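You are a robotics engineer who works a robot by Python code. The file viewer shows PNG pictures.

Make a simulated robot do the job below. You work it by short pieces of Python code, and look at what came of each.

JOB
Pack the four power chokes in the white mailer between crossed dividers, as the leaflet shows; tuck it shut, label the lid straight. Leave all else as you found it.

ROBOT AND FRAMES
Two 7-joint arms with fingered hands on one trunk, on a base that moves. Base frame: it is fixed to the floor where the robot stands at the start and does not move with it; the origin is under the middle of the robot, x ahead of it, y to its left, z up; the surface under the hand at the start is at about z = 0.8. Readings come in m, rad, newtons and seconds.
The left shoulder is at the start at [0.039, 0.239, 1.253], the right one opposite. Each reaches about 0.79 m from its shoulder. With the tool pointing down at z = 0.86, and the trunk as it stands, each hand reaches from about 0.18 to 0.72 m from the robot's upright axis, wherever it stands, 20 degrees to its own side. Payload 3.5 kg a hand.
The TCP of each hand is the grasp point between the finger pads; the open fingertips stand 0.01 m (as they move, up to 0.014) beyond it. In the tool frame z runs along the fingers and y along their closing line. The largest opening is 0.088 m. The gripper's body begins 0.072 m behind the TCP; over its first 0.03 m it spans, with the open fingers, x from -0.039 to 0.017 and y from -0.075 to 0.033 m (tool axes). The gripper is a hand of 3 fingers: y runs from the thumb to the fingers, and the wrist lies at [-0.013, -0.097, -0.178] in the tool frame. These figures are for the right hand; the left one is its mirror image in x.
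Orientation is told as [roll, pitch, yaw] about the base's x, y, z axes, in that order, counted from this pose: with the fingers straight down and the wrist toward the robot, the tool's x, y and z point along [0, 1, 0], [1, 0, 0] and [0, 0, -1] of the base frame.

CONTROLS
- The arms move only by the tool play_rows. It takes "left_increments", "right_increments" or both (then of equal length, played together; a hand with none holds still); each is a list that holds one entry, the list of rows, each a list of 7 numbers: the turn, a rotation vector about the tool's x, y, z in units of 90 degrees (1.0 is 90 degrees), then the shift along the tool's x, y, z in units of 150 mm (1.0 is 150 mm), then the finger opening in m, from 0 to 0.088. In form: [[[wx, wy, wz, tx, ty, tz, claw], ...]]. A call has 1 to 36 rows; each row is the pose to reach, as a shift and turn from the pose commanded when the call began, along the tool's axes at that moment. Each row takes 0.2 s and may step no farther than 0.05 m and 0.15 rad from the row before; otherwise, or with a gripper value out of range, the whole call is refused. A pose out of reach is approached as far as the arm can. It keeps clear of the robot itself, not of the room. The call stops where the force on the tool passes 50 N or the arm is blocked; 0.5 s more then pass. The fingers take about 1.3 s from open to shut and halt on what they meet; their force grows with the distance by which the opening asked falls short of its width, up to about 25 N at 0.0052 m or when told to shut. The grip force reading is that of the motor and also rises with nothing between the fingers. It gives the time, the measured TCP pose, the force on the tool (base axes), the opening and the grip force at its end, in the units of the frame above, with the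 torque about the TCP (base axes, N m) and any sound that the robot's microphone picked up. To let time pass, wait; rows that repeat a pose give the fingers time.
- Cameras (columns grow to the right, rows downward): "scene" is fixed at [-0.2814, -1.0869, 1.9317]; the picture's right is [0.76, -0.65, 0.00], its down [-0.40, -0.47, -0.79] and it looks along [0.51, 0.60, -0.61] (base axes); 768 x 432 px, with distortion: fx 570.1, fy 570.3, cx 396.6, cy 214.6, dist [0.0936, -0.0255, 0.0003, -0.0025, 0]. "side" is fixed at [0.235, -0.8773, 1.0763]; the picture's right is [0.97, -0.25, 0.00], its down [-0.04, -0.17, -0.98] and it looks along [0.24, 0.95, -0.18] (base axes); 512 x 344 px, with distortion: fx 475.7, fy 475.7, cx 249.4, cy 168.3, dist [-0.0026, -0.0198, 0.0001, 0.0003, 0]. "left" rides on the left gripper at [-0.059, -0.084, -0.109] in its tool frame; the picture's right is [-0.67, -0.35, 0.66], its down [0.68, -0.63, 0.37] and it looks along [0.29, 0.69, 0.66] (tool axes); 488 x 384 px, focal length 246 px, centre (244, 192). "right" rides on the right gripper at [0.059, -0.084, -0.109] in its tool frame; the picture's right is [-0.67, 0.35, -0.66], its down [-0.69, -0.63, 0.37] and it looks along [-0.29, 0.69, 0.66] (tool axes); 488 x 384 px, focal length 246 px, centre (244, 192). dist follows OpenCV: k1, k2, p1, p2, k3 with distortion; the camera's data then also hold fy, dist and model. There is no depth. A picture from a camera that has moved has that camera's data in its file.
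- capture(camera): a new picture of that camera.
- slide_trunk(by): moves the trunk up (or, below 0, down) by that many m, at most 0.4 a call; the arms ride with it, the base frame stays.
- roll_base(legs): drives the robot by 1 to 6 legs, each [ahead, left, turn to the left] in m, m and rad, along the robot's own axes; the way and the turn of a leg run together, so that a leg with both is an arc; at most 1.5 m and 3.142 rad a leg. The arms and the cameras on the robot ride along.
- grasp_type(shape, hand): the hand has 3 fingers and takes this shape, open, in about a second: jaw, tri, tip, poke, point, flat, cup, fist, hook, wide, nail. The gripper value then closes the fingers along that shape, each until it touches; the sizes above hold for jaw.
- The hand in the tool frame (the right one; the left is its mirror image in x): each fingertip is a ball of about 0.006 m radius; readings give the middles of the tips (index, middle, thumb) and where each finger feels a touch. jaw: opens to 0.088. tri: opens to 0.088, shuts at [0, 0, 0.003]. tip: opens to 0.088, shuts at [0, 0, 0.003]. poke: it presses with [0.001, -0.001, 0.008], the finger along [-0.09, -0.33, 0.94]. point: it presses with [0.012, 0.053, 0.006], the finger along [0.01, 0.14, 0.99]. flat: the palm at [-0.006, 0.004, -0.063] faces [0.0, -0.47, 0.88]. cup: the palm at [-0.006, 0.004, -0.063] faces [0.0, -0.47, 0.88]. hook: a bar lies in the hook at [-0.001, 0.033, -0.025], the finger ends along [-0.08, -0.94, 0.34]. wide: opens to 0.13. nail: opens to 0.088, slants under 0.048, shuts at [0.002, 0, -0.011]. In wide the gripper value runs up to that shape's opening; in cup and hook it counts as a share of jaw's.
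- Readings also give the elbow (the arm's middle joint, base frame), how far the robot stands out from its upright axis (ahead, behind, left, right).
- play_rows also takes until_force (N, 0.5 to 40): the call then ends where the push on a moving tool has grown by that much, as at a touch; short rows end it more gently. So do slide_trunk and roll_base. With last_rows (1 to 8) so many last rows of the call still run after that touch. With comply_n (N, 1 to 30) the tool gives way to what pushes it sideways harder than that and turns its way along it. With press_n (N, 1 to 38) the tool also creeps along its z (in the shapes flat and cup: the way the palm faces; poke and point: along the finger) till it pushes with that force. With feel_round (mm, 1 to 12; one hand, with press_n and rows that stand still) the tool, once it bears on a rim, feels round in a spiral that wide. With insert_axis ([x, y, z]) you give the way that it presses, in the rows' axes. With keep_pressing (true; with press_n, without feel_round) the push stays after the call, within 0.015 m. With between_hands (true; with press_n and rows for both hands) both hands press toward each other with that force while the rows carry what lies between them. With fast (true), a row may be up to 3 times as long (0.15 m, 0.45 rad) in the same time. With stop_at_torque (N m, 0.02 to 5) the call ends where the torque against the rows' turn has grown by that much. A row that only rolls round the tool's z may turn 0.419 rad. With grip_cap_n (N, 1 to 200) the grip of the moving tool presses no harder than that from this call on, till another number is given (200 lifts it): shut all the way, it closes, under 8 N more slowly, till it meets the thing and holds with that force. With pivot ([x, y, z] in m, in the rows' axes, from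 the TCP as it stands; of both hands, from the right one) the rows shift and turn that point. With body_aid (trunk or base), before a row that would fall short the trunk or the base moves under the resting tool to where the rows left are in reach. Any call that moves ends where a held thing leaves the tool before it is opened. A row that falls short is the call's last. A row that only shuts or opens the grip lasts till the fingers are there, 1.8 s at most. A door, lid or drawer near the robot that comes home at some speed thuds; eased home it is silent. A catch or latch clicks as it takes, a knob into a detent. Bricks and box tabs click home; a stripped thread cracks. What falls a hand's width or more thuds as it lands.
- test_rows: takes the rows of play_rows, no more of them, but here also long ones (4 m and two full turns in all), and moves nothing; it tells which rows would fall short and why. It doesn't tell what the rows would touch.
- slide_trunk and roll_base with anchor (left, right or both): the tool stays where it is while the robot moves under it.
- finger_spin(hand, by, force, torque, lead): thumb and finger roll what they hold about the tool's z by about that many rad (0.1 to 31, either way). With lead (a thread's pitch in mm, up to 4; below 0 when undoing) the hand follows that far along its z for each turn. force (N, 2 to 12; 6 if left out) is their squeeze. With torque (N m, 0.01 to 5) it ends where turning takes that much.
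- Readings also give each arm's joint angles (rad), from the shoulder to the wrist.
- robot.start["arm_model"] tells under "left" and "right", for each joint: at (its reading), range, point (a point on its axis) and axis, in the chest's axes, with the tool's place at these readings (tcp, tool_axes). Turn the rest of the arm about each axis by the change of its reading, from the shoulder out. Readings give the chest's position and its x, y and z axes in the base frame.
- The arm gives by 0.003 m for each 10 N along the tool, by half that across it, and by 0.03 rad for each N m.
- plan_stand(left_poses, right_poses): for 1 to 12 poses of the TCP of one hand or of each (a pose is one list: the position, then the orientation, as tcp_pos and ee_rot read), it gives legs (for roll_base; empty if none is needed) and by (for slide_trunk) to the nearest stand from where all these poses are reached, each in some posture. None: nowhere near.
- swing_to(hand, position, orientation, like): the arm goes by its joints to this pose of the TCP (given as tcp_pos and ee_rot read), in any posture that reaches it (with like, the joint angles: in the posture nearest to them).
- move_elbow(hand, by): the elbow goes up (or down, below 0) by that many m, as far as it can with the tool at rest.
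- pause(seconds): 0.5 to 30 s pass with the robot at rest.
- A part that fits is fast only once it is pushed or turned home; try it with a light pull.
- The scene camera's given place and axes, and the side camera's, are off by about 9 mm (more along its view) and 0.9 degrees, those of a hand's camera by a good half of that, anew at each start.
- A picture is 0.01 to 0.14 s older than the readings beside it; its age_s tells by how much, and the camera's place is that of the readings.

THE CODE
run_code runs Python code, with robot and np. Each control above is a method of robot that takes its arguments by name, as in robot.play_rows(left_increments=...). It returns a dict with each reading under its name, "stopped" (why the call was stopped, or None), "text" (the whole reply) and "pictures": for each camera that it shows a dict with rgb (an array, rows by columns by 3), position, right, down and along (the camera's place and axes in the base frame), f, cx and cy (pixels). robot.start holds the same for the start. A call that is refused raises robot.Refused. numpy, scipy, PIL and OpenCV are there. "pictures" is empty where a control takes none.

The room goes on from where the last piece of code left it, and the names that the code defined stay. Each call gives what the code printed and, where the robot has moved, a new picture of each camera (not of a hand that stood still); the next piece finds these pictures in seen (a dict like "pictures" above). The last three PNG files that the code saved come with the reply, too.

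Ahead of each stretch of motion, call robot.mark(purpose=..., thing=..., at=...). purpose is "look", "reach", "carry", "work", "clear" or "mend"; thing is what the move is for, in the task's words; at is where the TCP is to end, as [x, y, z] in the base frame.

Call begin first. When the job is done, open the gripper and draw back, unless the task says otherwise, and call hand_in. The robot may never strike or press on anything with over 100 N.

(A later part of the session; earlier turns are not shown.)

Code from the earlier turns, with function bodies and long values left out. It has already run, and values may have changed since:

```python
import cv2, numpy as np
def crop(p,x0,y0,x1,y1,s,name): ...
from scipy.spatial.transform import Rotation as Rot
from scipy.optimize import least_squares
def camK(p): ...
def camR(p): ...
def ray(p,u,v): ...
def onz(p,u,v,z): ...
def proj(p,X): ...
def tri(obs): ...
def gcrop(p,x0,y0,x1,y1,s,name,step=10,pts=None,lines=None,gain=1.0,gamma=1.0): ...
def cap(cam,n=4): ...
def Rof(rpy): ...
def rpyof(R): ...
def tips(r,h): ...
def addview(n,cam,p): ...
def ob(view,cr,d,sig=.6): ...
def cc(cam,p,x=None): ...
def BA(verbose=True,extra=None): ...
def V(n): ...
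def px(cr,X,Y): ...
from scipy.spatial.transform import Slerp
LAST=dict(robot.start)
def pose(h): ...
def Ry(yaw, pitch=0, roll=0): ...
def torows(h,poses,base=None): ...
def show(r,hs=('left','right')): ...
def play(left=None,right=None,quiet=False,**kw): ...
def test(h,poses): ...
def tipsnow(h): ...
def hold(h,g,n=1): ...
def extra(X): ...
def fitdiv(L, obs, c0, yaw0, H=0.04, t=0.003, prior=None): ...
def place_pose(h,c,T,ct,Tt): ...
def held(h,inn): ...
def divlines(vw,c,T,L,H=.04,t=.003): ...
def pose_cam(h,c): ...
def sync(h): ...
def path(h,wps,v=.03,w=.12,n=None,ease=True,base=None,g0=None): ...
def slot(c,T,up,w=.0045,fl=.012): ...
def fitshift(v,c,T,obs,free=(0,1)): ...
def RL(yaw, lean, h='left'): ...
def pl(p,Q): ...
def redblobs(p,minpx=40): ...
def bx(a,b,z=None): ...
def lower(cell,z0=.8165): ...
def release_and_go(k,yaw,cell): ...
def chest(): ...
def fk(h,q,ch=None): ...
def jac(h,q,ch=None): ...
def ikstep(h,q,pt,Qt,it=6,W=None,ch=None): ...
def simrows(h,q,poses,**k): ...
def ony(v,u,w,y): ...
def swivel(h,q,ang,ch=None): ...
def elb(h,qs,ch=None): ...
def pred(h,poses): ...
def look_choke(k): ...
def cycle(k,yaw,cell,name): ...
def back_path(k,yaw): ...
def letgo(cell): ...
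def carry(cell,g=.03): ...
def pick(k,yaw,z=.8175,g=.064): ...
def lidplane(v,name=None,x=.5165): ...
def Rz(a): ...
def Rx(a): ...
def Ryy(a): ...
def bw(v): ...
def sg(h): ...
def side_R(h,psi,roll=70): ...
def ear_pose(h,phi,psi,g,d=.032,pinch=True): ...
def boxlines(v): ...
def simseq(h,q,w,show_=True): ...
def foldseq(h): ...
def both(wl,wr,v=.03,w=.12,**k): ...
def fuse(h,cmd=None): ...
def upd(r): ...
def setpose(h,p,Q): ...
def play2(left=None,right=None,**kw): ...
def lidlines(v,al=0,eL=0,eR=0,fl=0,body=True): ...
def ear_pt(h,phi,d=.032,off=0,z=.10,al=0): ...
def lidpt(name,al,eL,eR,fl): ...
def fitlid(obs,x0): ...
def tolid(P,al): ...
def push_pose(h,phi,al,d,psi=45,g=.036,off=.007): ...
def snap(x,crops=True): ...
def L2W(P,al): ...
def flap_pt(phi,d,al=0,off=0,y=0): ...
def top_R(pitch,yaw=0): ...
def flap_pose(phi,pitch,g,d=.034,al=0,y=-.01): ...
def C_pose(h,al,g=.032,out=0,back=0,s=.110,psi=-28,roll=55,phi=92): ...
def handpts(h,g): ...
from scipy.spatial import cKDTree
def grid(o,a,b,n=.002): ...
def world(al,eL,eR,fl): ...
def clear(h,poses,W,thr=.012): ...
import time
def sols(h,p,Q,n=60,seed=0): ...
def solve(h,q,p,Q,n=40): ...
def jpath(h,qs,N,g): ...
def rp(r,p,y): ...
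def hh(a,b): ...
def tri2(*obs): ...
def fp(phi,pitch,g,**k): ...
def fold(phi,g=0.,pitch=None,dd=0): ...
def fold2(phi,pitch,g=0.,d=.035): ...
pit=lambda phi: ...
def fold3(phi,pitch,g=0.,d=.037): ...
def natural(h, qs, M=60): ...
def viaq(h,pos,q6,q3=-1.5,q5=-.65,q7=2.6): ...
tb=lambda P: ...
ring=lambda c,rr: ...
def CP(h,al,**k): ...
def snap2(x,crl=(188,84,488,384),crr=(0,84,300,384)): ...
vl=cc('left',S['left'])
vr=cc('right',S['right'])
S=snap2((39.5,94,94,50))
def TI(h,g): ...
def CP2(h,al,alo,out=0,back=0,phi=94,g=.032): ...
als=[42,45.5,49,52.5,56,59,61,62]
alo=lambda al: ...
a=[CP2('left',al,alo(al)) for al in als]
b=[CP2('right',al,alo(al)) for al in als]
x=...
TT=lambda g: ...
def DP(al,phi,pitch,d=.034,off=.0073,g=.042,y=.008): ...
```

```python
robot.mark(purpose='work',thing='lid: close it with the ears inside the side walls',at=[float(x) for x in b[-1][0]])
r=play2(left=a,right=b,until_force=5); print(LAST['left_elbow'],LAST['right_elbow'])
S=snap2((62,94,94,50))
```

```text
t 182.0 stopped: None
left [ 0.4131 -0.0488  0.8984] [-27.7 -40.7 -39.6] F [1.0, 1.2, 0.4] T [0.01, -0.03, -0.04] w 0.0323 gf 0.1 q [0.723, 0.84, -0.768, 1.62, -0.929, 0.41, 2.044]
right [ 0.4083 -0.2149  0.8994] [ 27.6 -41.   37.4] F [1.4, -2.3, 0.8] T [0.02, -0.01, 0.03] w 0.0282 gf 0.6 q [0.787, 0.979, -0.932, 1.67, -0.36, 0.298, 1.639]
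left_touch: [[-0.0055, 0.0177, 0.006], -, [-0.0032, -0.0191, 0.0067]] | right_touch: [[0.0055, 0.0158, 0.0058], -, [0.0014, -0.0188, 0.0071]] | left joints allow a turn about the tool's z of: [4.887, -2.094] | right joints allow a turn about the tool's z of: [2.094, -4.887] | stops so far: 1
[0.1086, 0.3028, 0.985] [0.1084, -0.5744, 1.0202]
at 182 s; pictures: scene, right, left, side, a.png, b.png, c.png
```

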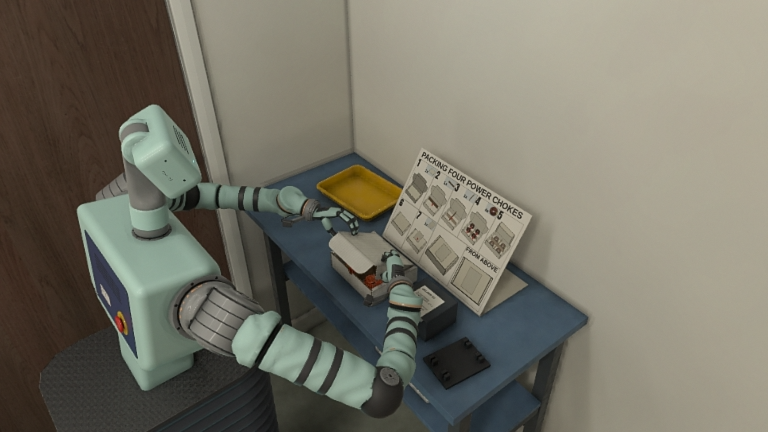

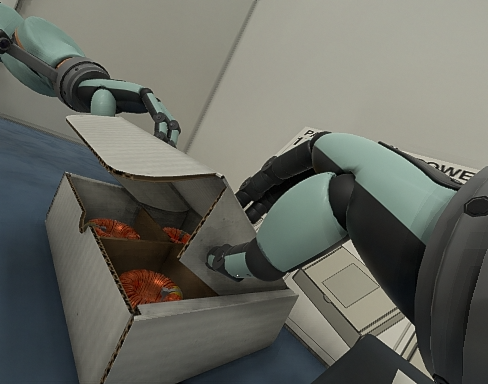

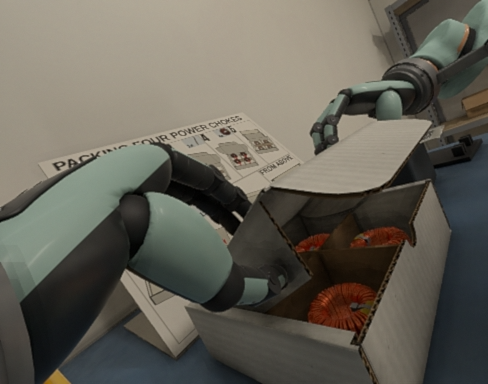

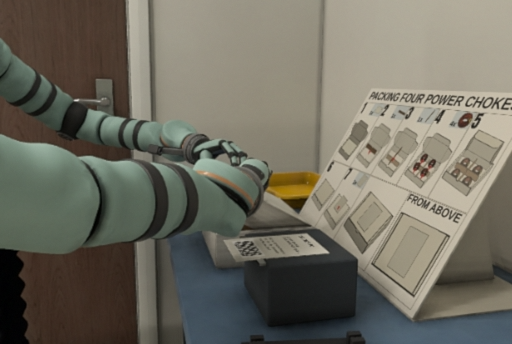

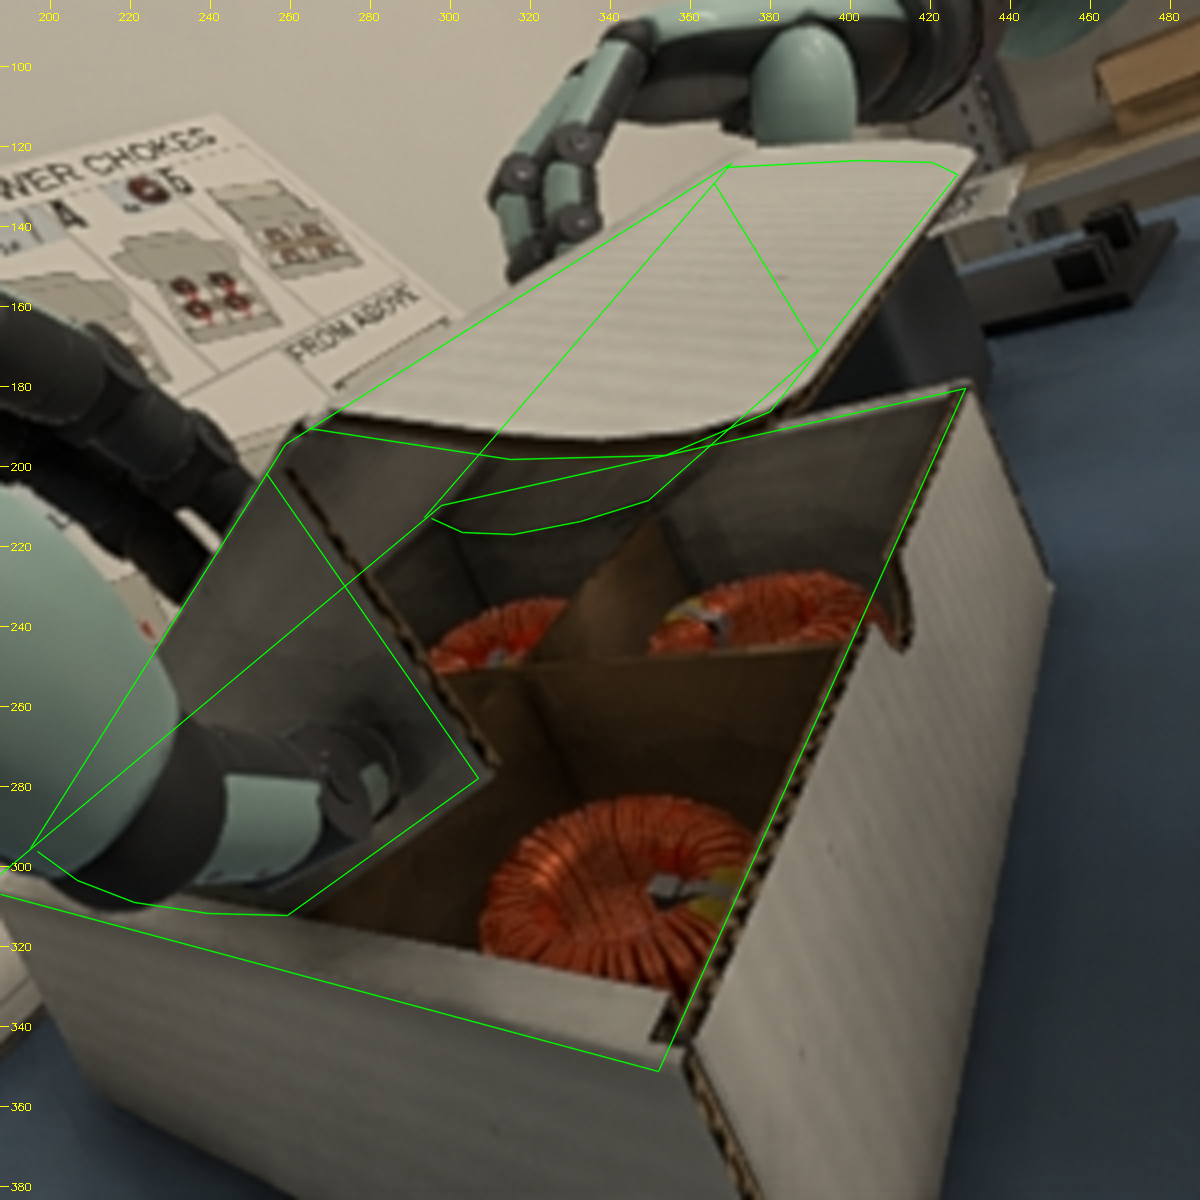

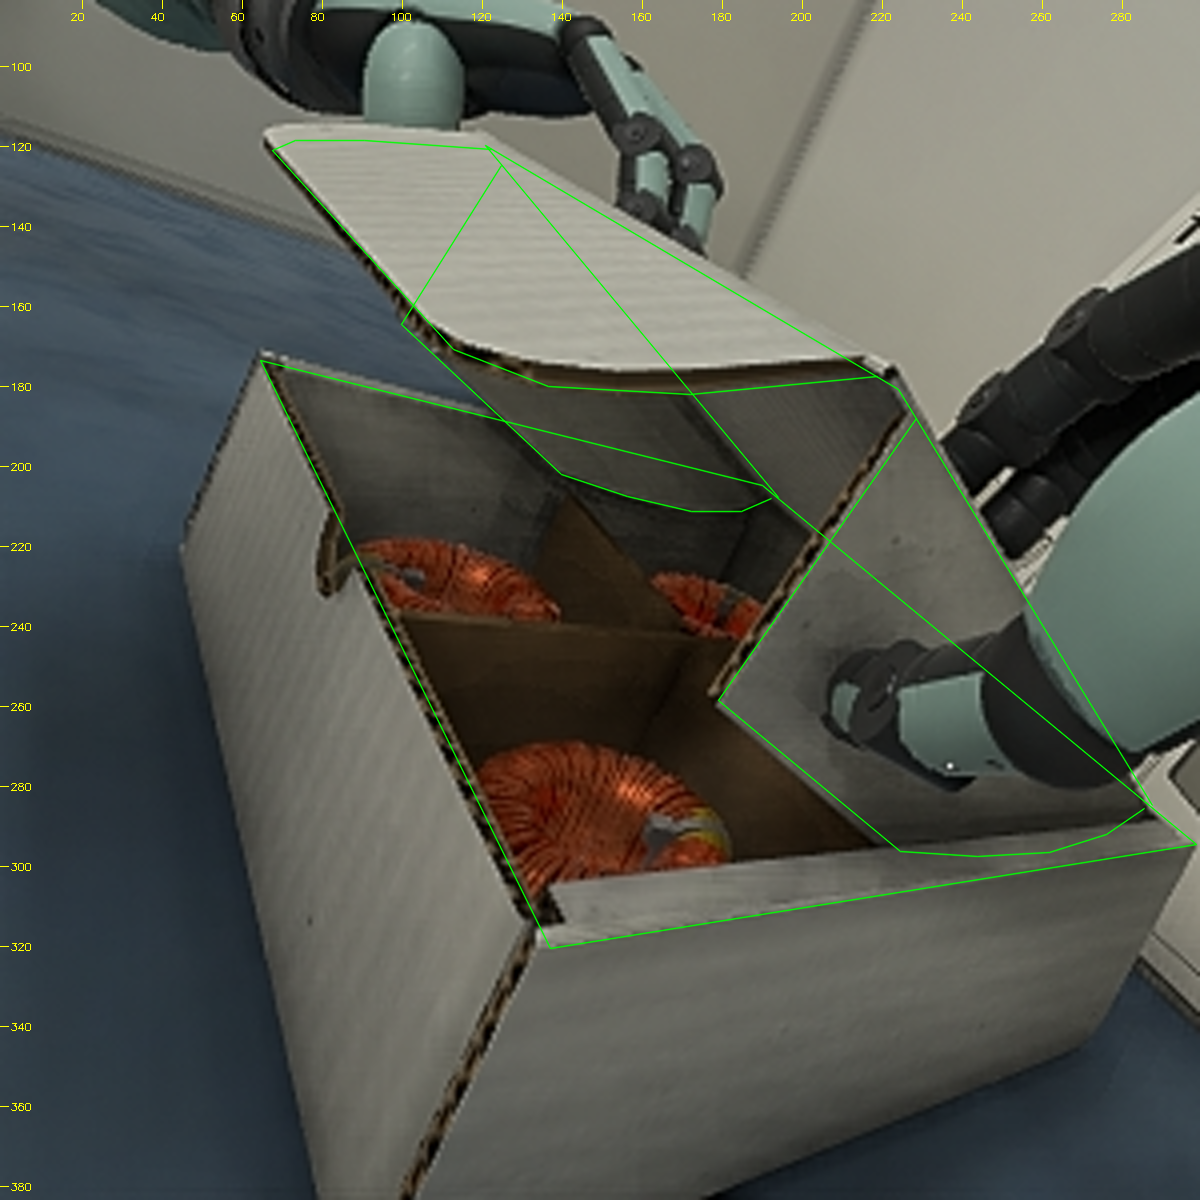

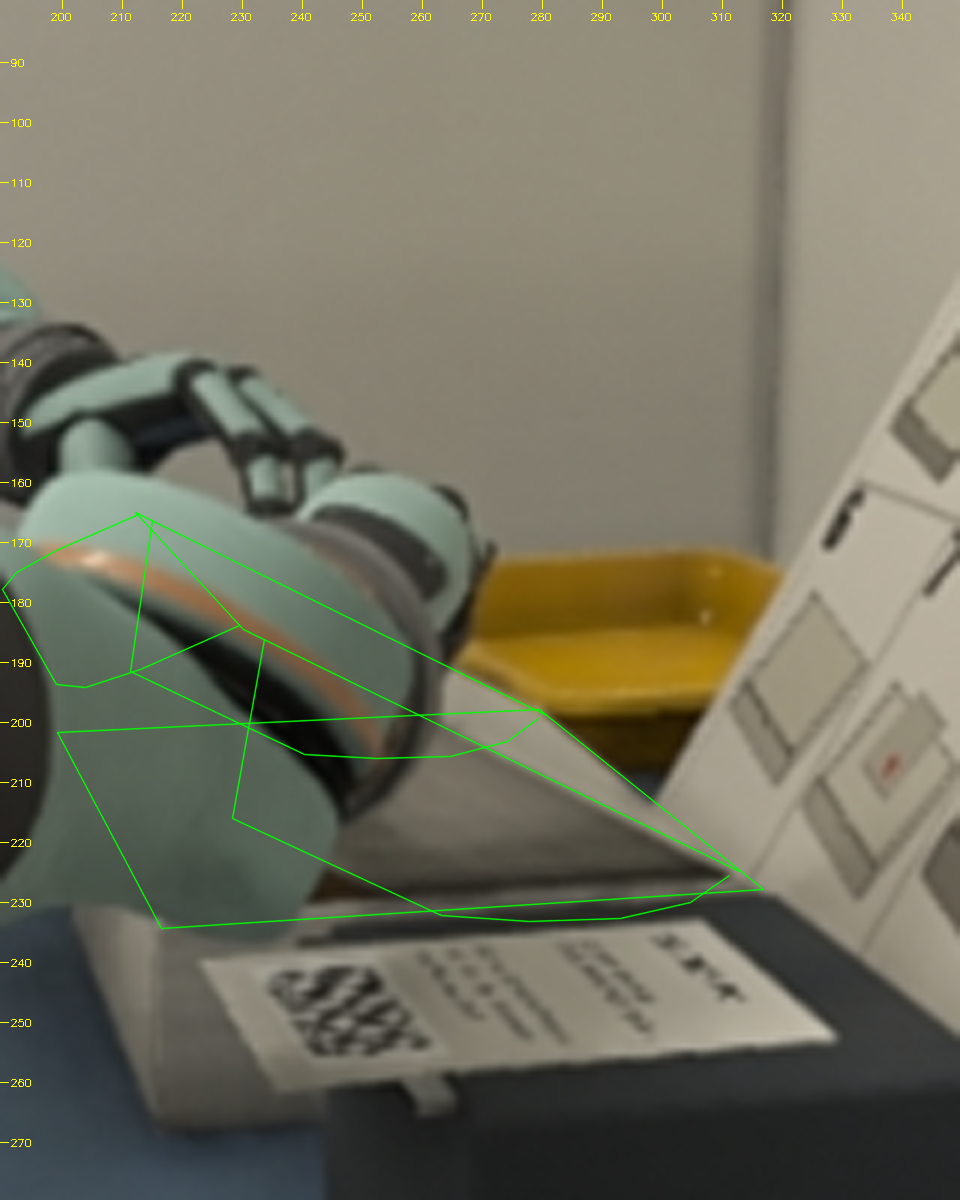

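```python
S7=S
gcrop(S['left'],250,105,460,365,4,'a.png',step=10,gamma=.8)
gcrop(S['right'],35,100,245,335,5,'b.png',step=10,gamma=.8)
for h in('left','right'):
    p,Q=pose(h); T=LAST[h+'_touch']; print(h,[tolid(p+Q@np.array(t),62).round(4) for t in T if t is not None and not isinstance(t,str)]); print(tolid(tips(LAST,h),62).round(4))
```

```text
left [array([[0.0005, 0.0666, 0.1129]]), array([[-0.0312,  0.0845,  0.1186]])]
[[ 0.006   0.0675  0.1131]
 [ 0.0069  0.0729  0.0998]
 [-0.0329  0.0908  0.1179]]
right [array([[-0.0005, -0.0709,  0.1146]]), array([[-0.0306, -0.0883,  0.1178]])]
[[ 0.0043 -0.0701  0.1146]
 [ 0.0055 -0.0771  0.1017]
 [-0.0295 -0.0936  0.1195]]
at 182 s; pictures: a.png, b.png
```

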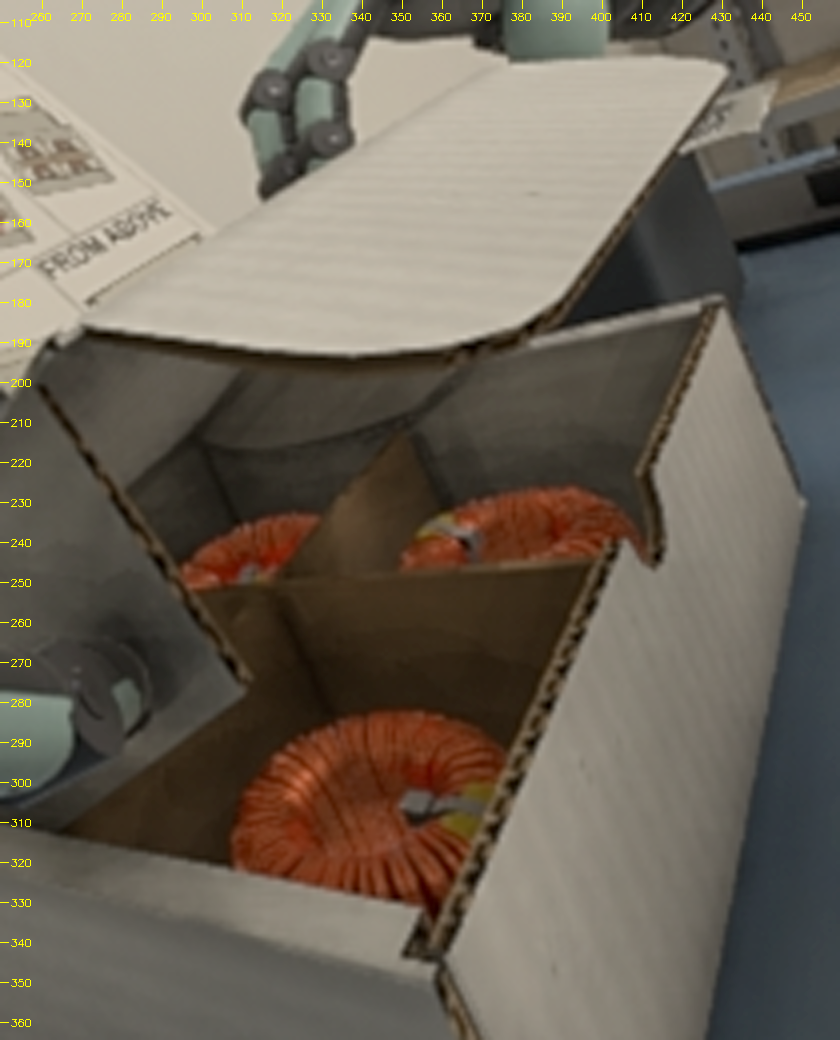

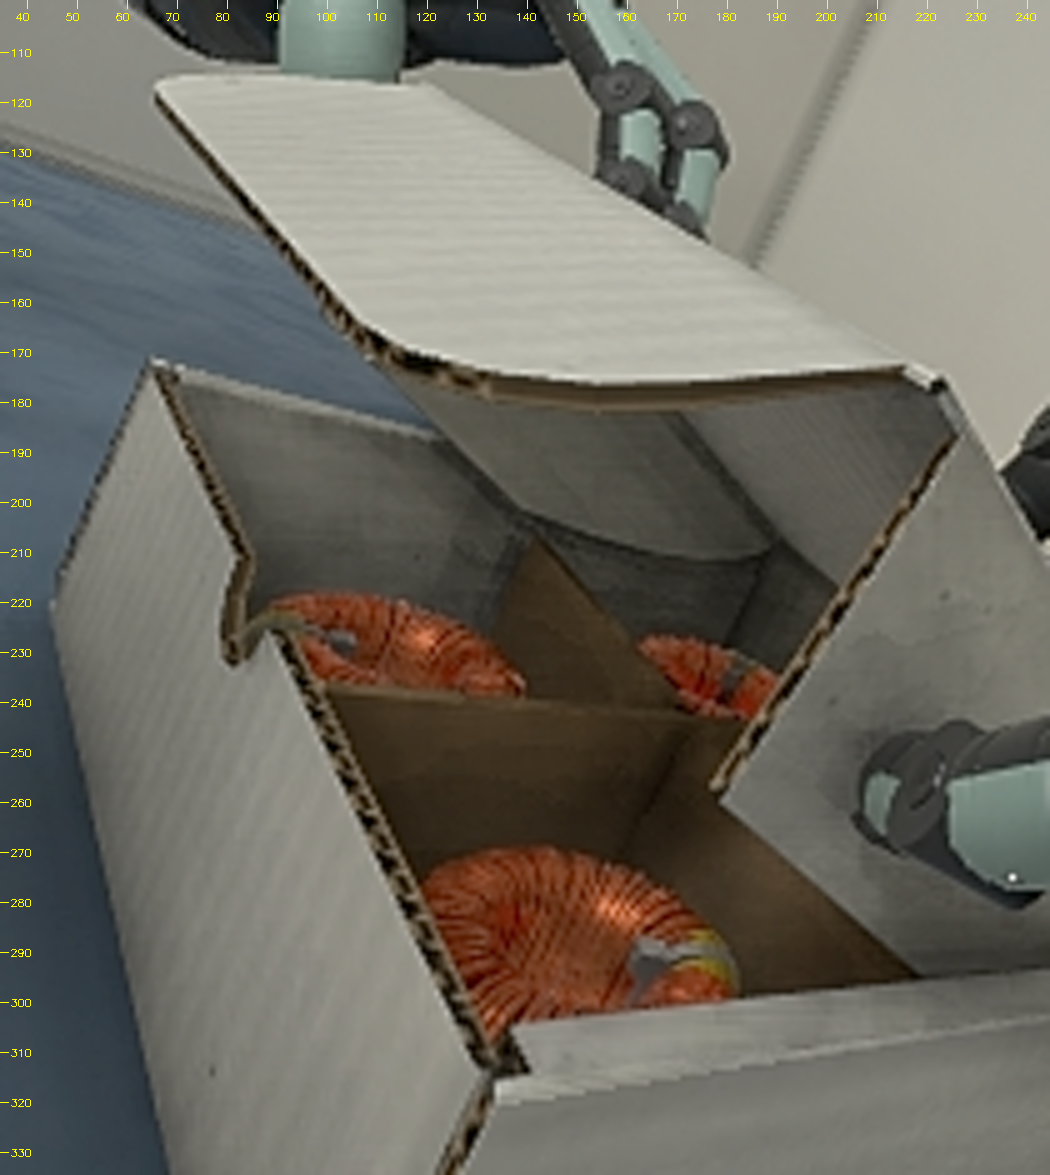

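```python
vl=cc('left',S['left']); vr=cc('right',S['right'])
for n,a_,b_ in [('wallL',(358.5,343),(67,172.5)),('wallR',(428,180.5),(133,313)),('notchL',(403,240),(83.5,210.5)),('notchR',(410,222),(90,226)),('notchB',(413,245.5),(81.5,231.5)),('flaprootL',(270.5,186.5),(118.5,116)),('flaprootR',(375,119.5),(215,173)),('botL?',(450.5,231),(450.5,231))][:7]:
    P,res=tri2((vl,a_),(vr,b_)); print(n,tb(P),tolid(P,62).round(4),res)
# flap tip line
for v,pts in((vl,[(420,142),(395,171.5)]),(vr,[(72,125.5),(96,157)])):
    def f(x):
        L=proj(v,np.array([flap_pt(x[0],.047,62,y=y) for y in(-.05,.05)])); d=L[1]-L[0]; n=np.array([-d[1],d[0]])/np.linalg.norm(d); return [(np.array(q)-L[0])@n for q in pts]
    s=least_squares(f,[50.]); print('flap',s.x,s.fun)
h='left'; q0=np.array(LAST['left_joint angles']); p0,Q0=pose(h)
pD,QD,g=DP(62,50,-22,off=.02)
for q,E in sorted([x for x in sols('left',pD,QD,40)],key=lambda x:x[1][2])[::2]: print('   ',q.round(2),E.round(3))
```

```text
wallL [-0.1567  0.096  -0.0001] [[-0.0737  0.096   0.1383]] [-1.2 -0.5 -2.8  1.2]
wallR [-0.1563 -0.0961  0.    ] [[-0.0734 -0.0961  0.138 ]] [ 0.8  0.4  0.4 -0.2]
notchL [-0.1564  0.012   0.    ] [[-0.0734  0.012   0.1381]] [-0.5 -0.2 -0.6  0.3]
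notchR [-0.1565 -0.0122  0.0002] [[-0.0733 -0.0122  0.1382]] [ 0.4  0.2  0.4 -0.2]
notchB [-0.1562 -0.     -0.0111] [[-0.0831 -0.      0.1327]] [-0.6 -0.3 -0.7  0.3]
flaprootL [-0.1374  0.0824  0.0719] [[-0.001   0.0824  0.1551]] [-0.3 -0.6 -0.7  1.1]
flaprootR [-0.1384 -0.0846  0.0724] [[-0.0011 -0.0846  0.1562]] [ 0.3  0.5  0.2 -0.3]
flap [54.0095] [-1.2509  0.9335]
flap [52.0954] [ 1.6728 -1.2   ]
    [ 0.53 -0.2  -0.49  1.98  0.02 -1.8   1.01] [0.05  0.033 0.883]
    [ 0.56 -0.14 -0.52  1.99  0.08 -1.85  1.08] [0.061 0.046 0.884]
    [ 0.63 -0.03 -0.58  1.99  0.2  -1.93  1.25] [0.085 0.074 0.89 ]
    [ 0.89  0.28 -0.83  2.    0.58 -2.12  1.76] [0.158 0.145 0.944]
    [ 0.93  0.32 -0.87  2.01  0.63 -2.13  1.83] [0.167 0.153 0.955]
    [ 0.99  0.37 -0.93  2.01  0.7  -2.14  1.92] [0.179 0.161 0.971]
    [ 1.09  0.45 -1.04  2.01  0.79 -2.14  2.06] [0.198 0.173 1.003]
at 182 s; pictures: none, as the robot has not moved
```

```python
W=world(62,92,92,52); DXB=np.array([-.0015,0,.0005])
def DP(al,phi,pitch,d=.034,off=.0073,g=.042,y=.008):
    Q=top_R(pitch); return flap_pt(phi,d,al,off=off,y=y)+DXB-Q@TT(g),Q,g
pD,QD,g=DP(62,52,-24,off=.018); print(pD)
sl=Slerp([0,1],Rot.from_matrix([Q0,QD])); print(np.degrees(Rot.from_matrix(Q0.T@QD).magnitude()))
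w=[(p0+[.001,.006,.010],Q0,.032,.008),(p0+[-.008,.012,.05],sl(.25).as_matrix(),.042),(np.array([.38,-.065,.962]),sl(.7).as_matrix(),.042),(pD,QD,.042,.02)]
a=path('left',w,v=.025,w=.1); print(len(a))
for sw in (-.1,0,.1):
    o=simrows(h,swivel(h,q0,sw),a,it=3); print(sw,o[-1].round(2),'max step',np.abs(np.diff(o,axis=0)).max().round(2))
o=simrows(h,q0,a,it=3)
for i in range(len(a)): print('  ',a[i][0].round(3),np.degrees(rpyof(a[i][1])).round(0),o[i].round(2),elb(h,o[i:i+1])[0].round(3))
clear(h,a[3:],W,thr=.02); hh(a,hold('right',.032,len(a)))
```

```text
[ 0.371  -0.1213  0.9417]
60.11566019834036
14
-0.1 [ 1.89  0.55 -1.86  2.03  1.07 -1.77  2.74] max step 0.58
0 [ 1.84  0.56 -1.81  2.03  1.06 -1.81  2.71] max step 0.48
0.1 [ 1.79  0.57 -1.77  2.03  1.06 -1.84  2.68] max step 0.4
   [ 0.414 -0.047  0.9  ] [-28. -41. -40.] [ 0.73  0.83 -0.77  1.6  -0.93  0.42  2.04] [0.111 0.304 0.984]
   [ 0.415 -0.044  0.904] [-28. -41. -40.] [ 0.73  0.84 -0.77  1.61 -0.93  0.42  2.04] [0.111 0.306 0.987]
   [ 0.414 -0.041  0.913] [-27. -40. -38.] [ 0.76  0.9  -0.81  1.66 -0.93  0.34  2.15] [0.113 0.316 1.002]
   [ 0.411 -0.038  0.932] [-24. -38. -35.] [ 0.96  1.06 -1.09  1.81 -0.93  0.03  2.49] [0.129 0.337 1.062]
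   [ 0.407 -0.036  0.948] [-22. -36. -31.] [ 1.34  1.18 -1.56  1.94 -0.72 -0.32  2.68] [0.154 0.334 1.146]
   [ 0.402 -0.037  0.953] [-19. -33. -27.] [ 1.54  1.17 -1.77  2.03 -0.41 -0.53  2.59] [0.165 0.322 1.182]
   [ 0.396 -0.042  0.957] [-17. -32. -23.] [ 1.66  1.14 -1.88  2.1  -0.14 -0.72  2.52] [0.175 0.308 1.204]
   [ 0.389 -0.049  0.96 ] [-14. -30. -20.] [ 1.74  1.08 -1.92  2.16  0.1  -0.92  2.48] [0.186 0.291 1.217]
   [ 0.383 -0.058  0.962] [-11. -28. -16.] [ 1.78  1.01 -1.92  2.2   0.32 -1.12  2.49] [0.198 0.27  1.225]
   [ 0.379 -0.068  0.962] [ -8. -27. -12.] [ 1.82  0.93 -1.9   2.21  0.53 -1.32  2.52] [0.211 0.245 1.228]
   [ 0.375 -0.083  0.957] [ -5. -26.  -8.] [ 1.83  0.81 -1.87  2.18  0.73 -1.51  2.58] [0.225 0.213 1.225]
   [ 0.373 -0.103  0.95 ] [ -2. -25.  -4.] [ 1.83  0.68 -1.83  2.11  0.92 -1.68  2.65] [0.237 0.175 1.218]
   [ 0.371 -0.117  0.944] [ -1. -24.  -2.] [ 1.84  0.59 -1.82  2.05  1.03 -1.78  2.69] [0.242 0.149 1.212]
   [ 0.371 -0.121  0.942] [ -0. -24.  -1.] [ 1.84  0.56 -1.81  2.03  1.06 -1.81  2.71] [0.243 0.14  1.211]
left {('thumb', 'lid'): (0.0089, 1), ('thumb', 'flap'): (0.0115, 10), ('thumb', 'earleft'): (0.0081, 0), ('middle', 'lid'): (0.0192, 10), ('index', 'lid'): (0.0192, 10), ('middle', 'flap'): (0.0192, 10), ('index', 'flap'): (0.0192, 10)}
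hand-hand (np.float64(0.073), 'index', 'index')
at 182 s; pictures: none, as the robot has not moved
```

```python
e0=p0-fk(h,q0)[0]; print(e0)
def mkroute(h,q0,vias,qe,N,g,e0,reps=3):
    V=[viaq2(h,np.array(v[0])-e0,v[1],q0[2],v[2],v[3],q0) for v in vias]
    for rep in range(reps):
        qs,err=natural(h,[q0]+V+[qe],M=40)
        V=[viaq2(h,np.array(v[0])-e0,v[1],qs[i+1][2],v[2],v[3],qs[i+1]) for i,v in enumerate(vias)]; qe=qs[-1]
    P,qq=jpath(h,qs,N,g); return [(x[0]+e0,x[1],x[2]) for x in P],qs
def viaq2(h,pos,q6,q3,q5,q7,seed):
    mk=lambda x:np.array([x[0],x[1],q3,x[2],q5,q6,q7])
    s=least_squares(lambda x:fk(h,mk(x))[0]-pos,np.array(seed)[[0,1,3]]); return mk(s.x)
qe=solve(h,[.8,.2,-.75,2.0,.45,-2.05,1.6],pD-e0,QD)
for vias in ([((.414,-.041,.915),.25,-.93,2.04),((.41,-.036,.95),-.3,-.8,2.0),((.385,-.07,.966),-1.2,-.2,1.8)],):
    a,qs=mkroute(h,q0,vias,qe,24,.042,e0); print(qs.round(2))
    o=simrows(h,q0,[(x[0]-e0,x[1],x[2]) for x in a],it=3)
    for i in range(len(a)): print('  ',a[i][0].round(3),np.degrees(rpyof(a[i][1])).round(0),o[i].round(2),elb(h,o[i:i+1])[0].round(3))
    clear(h,a[2:],W,thr=.02); hh(a,hold('right',.032,len(a)))
```

```text
[ 0.0029 -0.0013 -0.0025]
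[[ 0.72  0.84 -0.77  1.62 -0.93  0.41  2.04]
 [ 0.67  0.88 -0.73  1.76 -0.96  0.2   2.06]
 [ 0.7   0.98 -0.89  1.94 -0.89 -0.27  2.11]
 [ 0.66  0.69 -0.89  2.19 -0.21 -1.21  1.86]
 [ 0.76  0.18 -0.75  2.02  0.39 -2.04  1.57]]
   [ 0.414 -0.047  0.902] [-26. -42. -40.] [ 0.72  0.84 -0.76  1.64 -0.93  0.39  2.04] [0.107 0.308 0.985]
   [ 0.414 -0.044  0.909] [-23. -44. -40.] [ 0.69  0.86 -0.75  1.69 -0.94  0.31  2.05] [0.1   0.312 0.984]
   [ 0.416 -0.041  0.924] [-18. -48. -40.] [ 0.67  0.88 -0.73  1.76 -0.96  0.2   2.06] [0.094 0.318 0.985]
   [ 0.416 -0.039  0.935] [-13. -50. -41.] [ 0.68  0.91 -0.76  1.82 -0.97  0.07  2.09] [0.093 0.324 0.991]
   [ 0.412 -0.039  0.935] [ -9. -51. -42.] [ 0.69  0.95 -0.83  1.87 -0.96 -0.07  2.13] [0.093 0.331 1.001]
   [ 0.408 -0.038  0.937] [ -6. -53. -41.] [ 0.71  0.98 -0.89  1.92 -0.92 -0.2   2.14] [0.093 0.336 1.008]
   [ 0.41  -0.037  0.951] [ -4. -56. -39.] [ 0.71  0.98 -0.9   1.96 -0.88 -0.33  2.13] [0.093 0.336 1.008]
   [ 0.41  -0.039  0.966] [ -5. -59. -35.] [ 0.71  0.97 -0.9   2.   -0.83 -0.45  2.11] [0.094 0.334 1.005]
   [ 0.407 -0.044  0.978] [ -8. -61. -29.] [ 0.7   0.95 -0.9   2.04 -0.75 -0.57  2.09] [0.094 0.329 0.999]
   [ 0.404 -0.049  0.985] [-14. -62. -21.] [ 0.69  0.91 -0.9   2.08 -0.67 -0.68  2.05] [0.095 0.323 0.992]
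   [ 0.399 -0.054  0.988] [-19. -61. -13.] [ 0.69  0.87 -0.9   2.11 -0.57 -0.8   2.02] [0.097 0.315 0.983]
   [ 0.395 -0.06   0.987] [-23. -59.  -7.] [ 0.68  0.83 -0.91  2.15 -0.47 -0.91  1.98] [0.098 0.305 0.973]
   [ 0.39  -0.065  0.982] [-25. -56.  -2.] [ 0.68  0.78 -0.91  2.17 -0.37 -1.02  1.94] [0.099 0.295 0.964]
   [ 0.387 -0.069  0.975] [-25. -52.   0.] [ 0.67  0.74 -0.91  2.18 -0.27 -1.13  1.91] [0.101 0.283 0.955]
   [ 0.385 -0.071  0.966] [-23. -49.   2.] [ 0.67  0.69 -0.91  2.19 -0.19 -1.24  1.87] [0.102 0.272 0.947]
   [ 0.384 -0.073  0.958] [-20. -46.   3.] [ 0.67  0.64 -0.9   2.18 -0.11 -1.35  1.83] [0.104 0.259 0.939]
   [ 0.383 -0.076  0.952] [-18. -43.   3.] [ 0.68  0.58 -0.89  2.18 -0.03 -1.46  1.8 ] [0.107 0.244 0.933]
   [ 0.382 -0.08   0.949] [-15. -41.   4.] [ 0.69  0.52 -0.87  2.16  0.04 -1.56  1.76] [0.111 0.227 0.927]
   [ 0.381 -0.086  0.946] [-12. -37.   3.] [ 0.7   0.46 -0.85  2.15  0.12 -1.67  1.72] [0.115 0.209 0.922]
   [ 0.38  -0.094  0.944] [ -9. -34.   3.] [ 0.72  0.39 -0.83  2.12  0.2  -1.77  1.69] [0.119 0.189 0.918]
   [ 0.377 -0.102  0.943] [ -6. -31.   2.] [ 0.74  0.32 -0.81  2.09  0.27 -1.87  1.65] [0.123 0.168 0.916]
   [ 0.374 -0.112  0.942] [ -3. -27.   0.] [ 0.75  0.25 -0.78  2.06  0.34 -1.97  1.62] [0.127 0.146 0.915]
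   [ 0.372 -0.119  0.942] [ -1. -25.  -1.] [ 0.77  0.21 -0.76  2.03  0.39 -2.03  1.59] [0.128 0.132 0.916]
   [ 0.371 -0.121  0.942] [ -0. -24.  -1.] [ 0.77  0.19 -0.76  2.03  0.4  -2.05  1.59] [0.129 0.127 0.916]
left {('thumb', 'lid'): (0.006, 1), ('thumb', 'earleft'): (0.0054, 0), ('thumb', 'flap'): (0.0053, 16), ('middle', 'lid'): (0.0192, 21), ('middle', 'flap'): (0.0192, 21), ('index', 'lid'): (0.0192, 21), ('index', 'flap'): (0.0192, 21)}
hand-hand (np.float64(0.073), 'index', 'index')
at 182 s; pictures: none, as the robot has not moved
```

```python
Wall=cKDTree(np.vstack([W[k].data for k in('lid','flap','earleft','earright','walls')]))
HP={h:{} for h in('left','right')}
def mindist(h,poses,T):
    out=[]
    for p,Q,g in poses:
        k=round(g,3)
        if k not in HP[h]: HP[h][k]=handpts(h,g)
        P,Rr,N=HP[h][k]; out.append((T.query(p+P@Q.T)[0]-Rr-.0015).min())
    return np.array(out)
w0=(p0+[.002,.005,.008],Q0,.032,.008)
def mk(x,n=18):
    return path('left',[w0,(np.array([.42,-.042,.945])+x[0:3]*.03,Rot.from_rotvec(x[3:6]*.3).as_matrix()@sl(.1).as_matrix(),.042),(np.array([.395,-.09,.965])+x[6:9]*.03,Rot.from_rotvec(x[9:12]*.3).as_matrix()@sl(.5).as_matrix(),.042),(pD,QD,.042,.02)],v=.025,w=.1,n=n)
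def cost(x,pr=False):
    a=mk(x); o=simrows(h,q0,[(y[0]-e0,y[1],y[2]) for y in a],it=2); E=elb(h,o); d=mindist(h,a[4:],Wall)
    L=np.linalg.norm(np.diff([y[0] for y in a],axis=0),axis=1).sum(); Rr=sum(Rot.from_matrix(u[1].T@v[1]).magnitude() for u,v in zip(a,a[1:])); dq=np.abs(np.diff(o,axis=0))
    c=40*max(0,E[:,1].max()-.305)+3*L+.4*Rr+60*np.maximum(0,.011-d).sum()+2*max(0,dq.max()-.25)+3*max(0,E[-1,2]-1.0)+5*max(0,o[-1,5]+1)
    if pr: print('elbow y',E[:,1].max().round(3),'L',L.round(3),'R',round(Rr,2),'d',d.min().round(4),'dq',dq.max().round(2),o[-1].round(2),E[-1].round(3))
    return c
rng=np.random.default_rng(0); mu=np.zeros(12); sd=np.ones(12)*.6; t0=time.time(); best=(cost(mu,True),mu)
while time.time()-t0<50:
    X=mu+sd*rng.normal(size=(36,12)); C=np.array([cost(x) for x in X]); i=np.argsort(C)[:8]; mu=X[i].mean(0); sd=.6*sd+.4*X[i].std(0)+.005
    if C[i[0]]<best[0]: best=(C[i[0]],X[i[0]])
print(best[0],best[1].round(2),sd.mean()); cost(best[1],True)
```

```text
elbow y 0.336 L 0.156 R 1.05 d 0.0068 dq 0.38 [ 1.88  0.56 -1.85  2.04  1.08 -1.79  2.74] [0.242 0.136 1.222]
1.2522576763077917 [-0.16 -1.23  0.97 -0.74 -0.36 -0.06  0.14  0.16  0.45 -1.39 -1.1  -0.18] 0.17549235605115962
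elbow y 0.309 L 0.164 R 1.47 d 0.0115 dq 0.25 [ 1.    0.39 -0.97  2.04  0.67 -2.14  1.96] [0.18  0.167 0.975]
at 182 s; pictures: none, as the robot has not moved
```

```python
a=mk(best[1],n=20)
for sw in (-.08,0,.08):
    o=simrows(h,swivel(h,q0,sw),[(y[0]-e0,y[1],y[2]) for y in a],it=3); print(sw,o[-1].round(2),'max step',np.abs(np.diff(o,axis=0)).max().round(2),elb(h,o)[:,1].max().round(3))
o=simrows(h,q0,[(y[0]-e0,y[1],y[2]) for y in a],it=3); d=mindist(h,a,Wall)
for i in range(len(a)): print('  ',a[i][0].round(3),np.degrees(rpyof(a[i][1])).round(0),a[i][2],o[i].round(2),elb(h,o[i:i+1])[0].round(3),d[i].round(4))
clear(h,a[3:],W,thr=.02); hh(a,hold('right',.032,len(a))); test('left',a)
```

```text
-0.08 [ 1.01  0.41 -0.99  2.04  0.69 -2.14  1.98] max step 0.24 0.311
0 [ 0.99  0.39 -0.97  2.04  0.67 -2.14  1.95] max step 0.22 0.309
0.08 [ 0.97  0.37 -0.95  2.03  0.65 -2.14  1.92] max step 0.21 0.311
   [ 0.414 -0.047  0.9  ] [-28. -41. -40.] 0.032 [ 0.73  0.84 -0.77  1.62 -0.93  0.41  2.05] [0.109 0.307 0.986] -0.0014
   [ 0.415 -0.044  0.903] [-28. -41. -40.] 0.032 [ 0.73  0.85 -0.77  1.62 -0.93  0.42  2.05] [0.109 0.309 0.989] 0.0014
   [ 0.416 -0.046  0.915] [-29. -42. -38.] 0.042 [ 0.72  0.85 -0.74  1.64 -0.91  0.4   2.06] [0.107 0.309 0.987] 0.0012
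   [ 0.416 -0.059  0.942] [-31. -46. -35.] 0.042 [ 0.73  0.84 -0.73  1.7  -0.9   0.32  2.11] [0.109 0.308 0.987] -0.0054
   [ 0.415 -0.074  0.967] [-34. -49. -32.] 0.042 [ 0.74  0.83 -0.73  1.75 -0.89  0.23  2.16] [0.114 0.303 0.987] 0.0164
   [ 0.415 -0.08   0.975] [-36. -51. -27.] 0.042 [ 0.71  0.81 -0.71  1.79 -0.88  0.13  2.18] [0.109 0.3   0.979] 0.0223
   [ 0.411 -0.082  0.977] [-37. -52. -21.] 0.042 [ 0.71  0.83 -0.78  1.87 -0.85 -0.08  2.25] [0.107 0.305 0.982] 0.0223
   [ 0.405 -0.083  0.978] [-38. -53. -14.] 0.042 [ 0.72  0.85 -0.85  1.94 -0.79 -0.3   2.28] [0.106 0.308 0.985] 0.022
   [ 0.4   -0.085  0.978] [-40. -55.  -8.] 0.042 [ 0.71  0.84 -0.89  1.99 -0.71 -0.49  2.26] [0.104 0.305 0.979] 0.0221
   [ 0.396 -0.087  0.978] [-36. -52.  -7.] 0.042 [ 0.77  0.86 -0.96  2.06 -0.5  -0.67  2.18] [0.115 0.307 0.993] 0.023
   [ 0.393 -0.09   0.977] [-31. -49.  -8.] 0.042 [ 0.84  0.87 -1.02  2.11 -0.28 -0.84  2.09] [0.128 0.305 1.005] 0.0241
   [ 0.389 -0.093  0.975] [-27. -46.  -8.] 0.042 [ 0.89  0.86 -1.05  2.15 -0.1  -1.01  2.02] [0.139 0.298 1.011] 0.025
   [ 0.386 -0.096  0.972] [-22. -42.  -8.] 0.042 [ 0.93  0.82 -1.06  2.18  0.06 -1.18  1.97] [0.149 0.287 1.013] 0.0252
   [ 0.383 -0.1    0.969] [-18. -39.  -7.] 0.042 [ 0.95  0.77 -1.06  2.19  0.2  -1.35  1.94] [0.159 0.272 1.01 ] 0.0247
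   [ 0.38  -0.104  0.965] [-14. -36.  -6.] 0.042 [ 0.97  0.71 -1.05  2.19  0.33 -1.53  1.93] [0.167 0.254 1.005] 0.0234
   [ 0.377 -0.108  0.96 ] [-10. -32.  -5.] 0.042 [ 0.99  0.63 -1.03  2.17  0.44 -1.7   1.92] [0.173 0.233 0.998] 0.0213
   [ 0.375 -0.113  0.954] [ -7. -29.  -4.] 0.042 [ 0.99  0.55 -1.01  2.13  0.54 -1.87  1.93] [0.178 0.21  0.989] 0.0185
   [ 0.373 -0.117  0.947] [ -3. -26.  -3.] 0.042 [ 0.99  0.46 -0.99  2.08  0.61 -2.02  1.94] [0.18  0.187 0.981] 0.015
   [ 0.371 -0.12   0.943] [ -1. -25.  -2.] 0.042 [ 0.99  0.41 -0.97  2.05  0.66 -2.11  1.95] [0.18  0.171 0.975] 0.0125
   [ 0.371 -0.121  0.942] [  0. -24.  -1.] 0.042 [ 0.99  0.39 -0.97  2.04  0.67 -2.14  1.95] [0.179 0.166 0.973] 0.0115
left {('thumb', 'lid'): (-0.0054, 0), ('thumb', 'flap'): (0.0028, 0), ('thumb', 'earleft'): (-0.0029, 0), ('middle', 'lid'): (0.0192, 16), ('index', 'lid'): (0.0192, 16), ('middle', 'flap'): (0.0192, 16), ('index', 'flap'): (0.0192, 16)}
hand-hand (np.float64(0.073), 'index', 'index')
every row is in reach
left fingertips at the last pose, as now bent (base frame): [[0.392, -0.127, 0.948], [0.393, -0.112, 0.947], [0.351, -0.122, 0.93]]
at 182 s; pictures: scene, side
```

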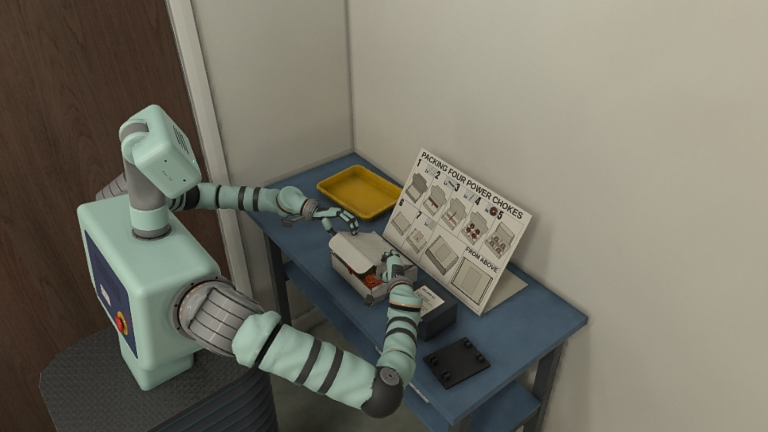

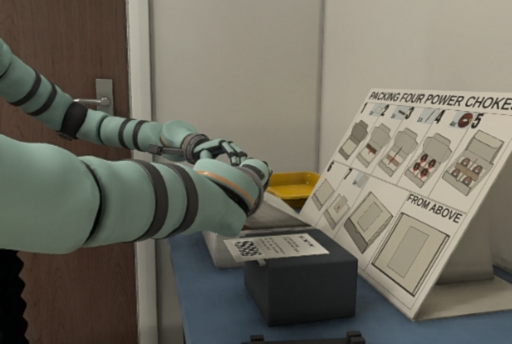

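```python
xb=best[1].copy()
w0=(p0+[.003,.008,.008],Q0,.032,.008)
def mk(x,n=20):
    return path('left',[w0,(np.array([.422,-.04,.945])+x[12:15]*.015,Rot.from_rotvec(x[15:18]*.2).as_matrix()@rp(-31,-46,-35),.032,.022),(np.array([.42,-.042,.945])+x[0:3]*.03,Rot.from_rotvec(x[3:6]*.3).as_matrix()@sl(.1).as_matrix(),.042),(np.array([.395,-.09,.965])+x[6:9]*.03,Rot.from_rotvec(x[9:12]*.3).as_matrix()@sl(.5).as_matrix(),.042),(pD,QD,.042,.02)],v=.025,w=.1,n=n)
def dense(a,k=3):
    o=[]
    for u,v in zip(a,a[1:]):
        for t in np.arange(1,k+1)/k: o.append((u[0]*(1-t)+v[0]*t,u[1] if t<.5 else v[1],v[2]))
    return o
def cost(x,pr=False):
    a=mk(x); o=simrows(h,q0,[(y[0]-e0,y[1],y[2]) for y in a],it=2); E=elb(h,o); d=mindist(h,dense(a[2:9]),Wall); d2=mindist(h,a[9:],Wall)
    L=np.linalg.norm(np.diff([y[0] for y in a],axis=0),axis=1).sum(); Rr=sum(Rot.from_matrix(u[1].T@v[1]).magnitude() for u,v in zip(a,a[1:])); dq=np.abs(np.diff(o,axis=0))
    c=40*max(0,E[:,1].max()-.312)+3*L+.4*Rr+100*np.maximum(0,.006-d).sum()+60*np.maximum(0,.011-d2).sum()+2*max(0,dq.max()-.25)+3*max(0,E[-1,2]-1.0)+5*max(0,o[-1,5]+1)
    if pr: print('elbow y',E[:,1].max().round(3),'L',L.round(3),'R',round(Rr,2),'d',d.min().round(4),d2.min().round(4),'dq',dq.max().round(2),o[-1].round(2),E[-1].round(3))
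    return c
mu=np.r_[xb,np.zeros(6)]; sd=np.ones(18)*.35; t0=time.time(); best=(cost(mu,True),mu)
while time.time()-t0<60:
    X=mu+sd*rng.normal(size=(36,18)); C=np.array([cost(x) for x in X]); i=np.argsort(C)[:8]; mu=X[i].mean(0); sd=.7*sd+.3*X[i].std(0)+.005
    if C[i[0]]<best[0]: best=(C[i[0]],X[i[0]])
print(best[0],sd.mean()); cost(best[1],True); a=mk(best[1])
o=simrows(h,q0,[(y[0]-e0,y[1],y[2]) for y in a],it=3); d=mindist(h,a,Wall)
for i in range(len(a)): print('  ',a[i][0].round(3),np.degrees(rpyof(a[i][1])).round(0),a[i][2],o[i].round(2),elb(h,o[i:i+1])[0].round(3),d[i].round(4))
for sw in (-.08,.08):
    o=simrows(h,swivel(h,q0,sw),[(y[0]-e0,y[1],y[2]) for y in a],it=3); print(sw,o[-1].round(2),'max step',np.abs(np.diff(o,axis=0)).max().round(2),elb(h,o)[:,1].max().round(3))
print(np.max([(np.linalg.norm(y[0]-x[0]),Rot.from_matrix(x[1].T@y[1]).magnitude()) for x,y in zip([(p0,Q0)]+a,a)],0))
```

```text
elbow y 0.312 L 0.177 R 1.47 d 0.0029 0.0115 dq 0.25 [ 0.99  0.39 -0.97  2.04  0.67 -2.14  1.95] [0.179 0.166 0.973]
1.0965042632639532 0.1628570696463751
elbow y 0.31 L 0.169 R 1.47 d 0.0069 0.0115 dq 0.24 [ 1.01  0.4  -0.99  2.04  0.69 -2.14  1.98] [0.183 0.168 0.979]
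   [ 0.414 -0.047  0.899] [-28. -41. -40.] 0.032 [ 0.72  0.84 -0.77  1.62 -0.93  0.41  2.05] [0.109 0.307 0.986] -0.0017
   [ 0.415 -0.044  0.902] [-28. -41. -40.] 0.032 [ 0.73  0.85 -0.76  1.62 -0.93  0.42  2.05] [0.109 0.309 0.988] 0.0013
   [ 0.418 -0.038  0.911] [-29. -42. -38.] 0.032 [ 0.71  0.85 -0.72  1.61 -0.91  0.45  2.02] [0.106 0.309 0.985] 0.006
   [ 0.425 -0.033  0.933] [-34. -46. -34.] 0.032 [ 0.67  0.8  -0.62  1.6  -0.86  0.5   1.95] [0.099 0.303 0.972] 0.009
   [ 0.421 -0.04   0.952] [-37. -49. -31.] 0.042 [ 0.65  0.79 -0.59  1.65 -0.85  0.45  1.97] [0.095 0.302 0.968] 0.0084
   [ 0.407 -0.064  0.966] [-37. -51. -30.] 0.042 [ 0.65  0.79 -0.63  1.76 -0.86  0.3   2.04] [0.095 0.302 0.967] 0.0115
   [ 0.403 -0.072  0.968] [-37. -52. -26.] 0.042 [ 0.64  0.8  -0.67  1.83 -0.86  0.13  2.11] [0.093 0.303 0.966] 0.0129
   [ 0.403 -0.077  0.969] [-37. -52. -20.] 0.042 [ 0.66  0.83 -0.76  1.9  -0.82 -0.1   2.2 ] [0.095 0.308 0.974] 0.0133
   [ 0.402 -0.08   0.969] [-38. -53. -14.] 0.042 [ 0.7   0.85 -0.85  1.95 -0.74 -0.34  2.23] [0.101 0.31  0.981] 0.0135
   [ 0.401 -0.084  0.969] [-37. -52.  -9.] 0.042 [ 0.74  0.86 -0.93  2.01 -0.6  -0.55  2.2 ] [0.109 0.308 0.987] 0.0137
   [ 0.399 -0.088  0.969] [-32. -49.  -9.] 0.042 [ 0.83  0.88 -1.02  2.06 -0.36 -0.74  2.11] [0.125 0.307 1.005] 0.0144
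   [ 0.397 -0.092  0.967] [-27. -46.  -9.] 0.042 [ 0.89  0.87 -1.06  2.11 -0.15 -0.91  2.04] [0.139 0.3   1.015] 0.015
   [ 0.394 -0.096  0.965] [-23. -42.  -9.] 0.042 [ 0.94  0.84 -1.08  2.14  0.02 -1.09  1.99] [0.151 0.289 1.018] 0.0155
   [ 0.391 -0.101  0.963] [-19. -39.  -8.] 0.042 [ 0.98  0.79 -1.09  2.15  0.18 -1.27  1.95] [0.161 0.275 1.017] 0.0157
   [ 0.388 -0.105  0.959] [-15. -36.  -7.] 0.042 [ 1.    0.73 -1.08  2.15  0.31 -1.46  1.94] [0.17  0.257 1.013] 0.0155
   [ 0.384 -0.109  0.955] [-11. -32.  -6.] 0.042 [ 1.01  0.65 -1.06  2.14  0.43 -1.64  1.93] [0.177 0.237 1.006] 0.0149
   [ 0.38  -0.114  0.951] [ -7. -29.  -4.] 0.042 [ 1.02  0.57 -1.04  2.11  0.54 -1.83  1.94] [0.182 0.214 0.997] 0.014
   [ 0.375 -0.118  0.946] [ -3. -26.  -3.] 0.042 [ 1.02  0.48 -1.01  2.08  0.62 -2.    1.96] [0.184 0.19  0.988] 0.0128
   [ 0.372 -0.12   0.943] [ -1. -25.  -2.] 0.042 [ 1.01  0.42 -0.99  2.05  0.67 -2.11  1.98] [0.183 0.174 0.981] 0.0119
   [ 0.371 -0.121  0.942] [  0. -24.  -1.] 0.042 [ 1.01  0.4  -0.99  2.04  0.69 -2.14  1.98] [0.183 0.168 0.979] 0.0115
-0.08 [ 1.03  0.42 -1.01  2.04  0.71 -2.15  2.01] max step 0.26 0.312
0.08 [ 0.99  0.39 -0.97  2.04  0.67 -2.14  1.95] max step 0.23 0.311
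[0.0313 0.1007]
at 182 s; pictures: none, as the robot has not moved
```

```python
a[4]=(a[4][0],a[4][1],.032)
robot.mark(purpose='reach',thing='tuck flap and lid',at=[float(x) for x in a[-1][0]])
r=play2(left=a); print(LAST['left_elbow'])
S=snap2((62,90,94,53),crl=(150,84,450,384))
```

```text
t 187.1 stopped: None
left [ 0.3709 -0.121   0.9417] [ -0.2 -24.3  -1.1] F [0.0, 0.3, -0.3] T [-0.02, -0.01, 0.0] w 0.0413 gf 0.1 q [0.991, 0.398, -0.967, 2.046, 0.663, -2.136, 1.955]
right_touch: [[0.0054, 0.0166, 0.0057], -, [0.0021, -0.0196, 0.007]] | left joints allow a turn about the tool's z of: [5.76, -0.873] | stops so far: 1
[0.18, 0.1661, 0.9721]
at 187 s; pictures: scene, left, side, a.png, b.png, c.png
```

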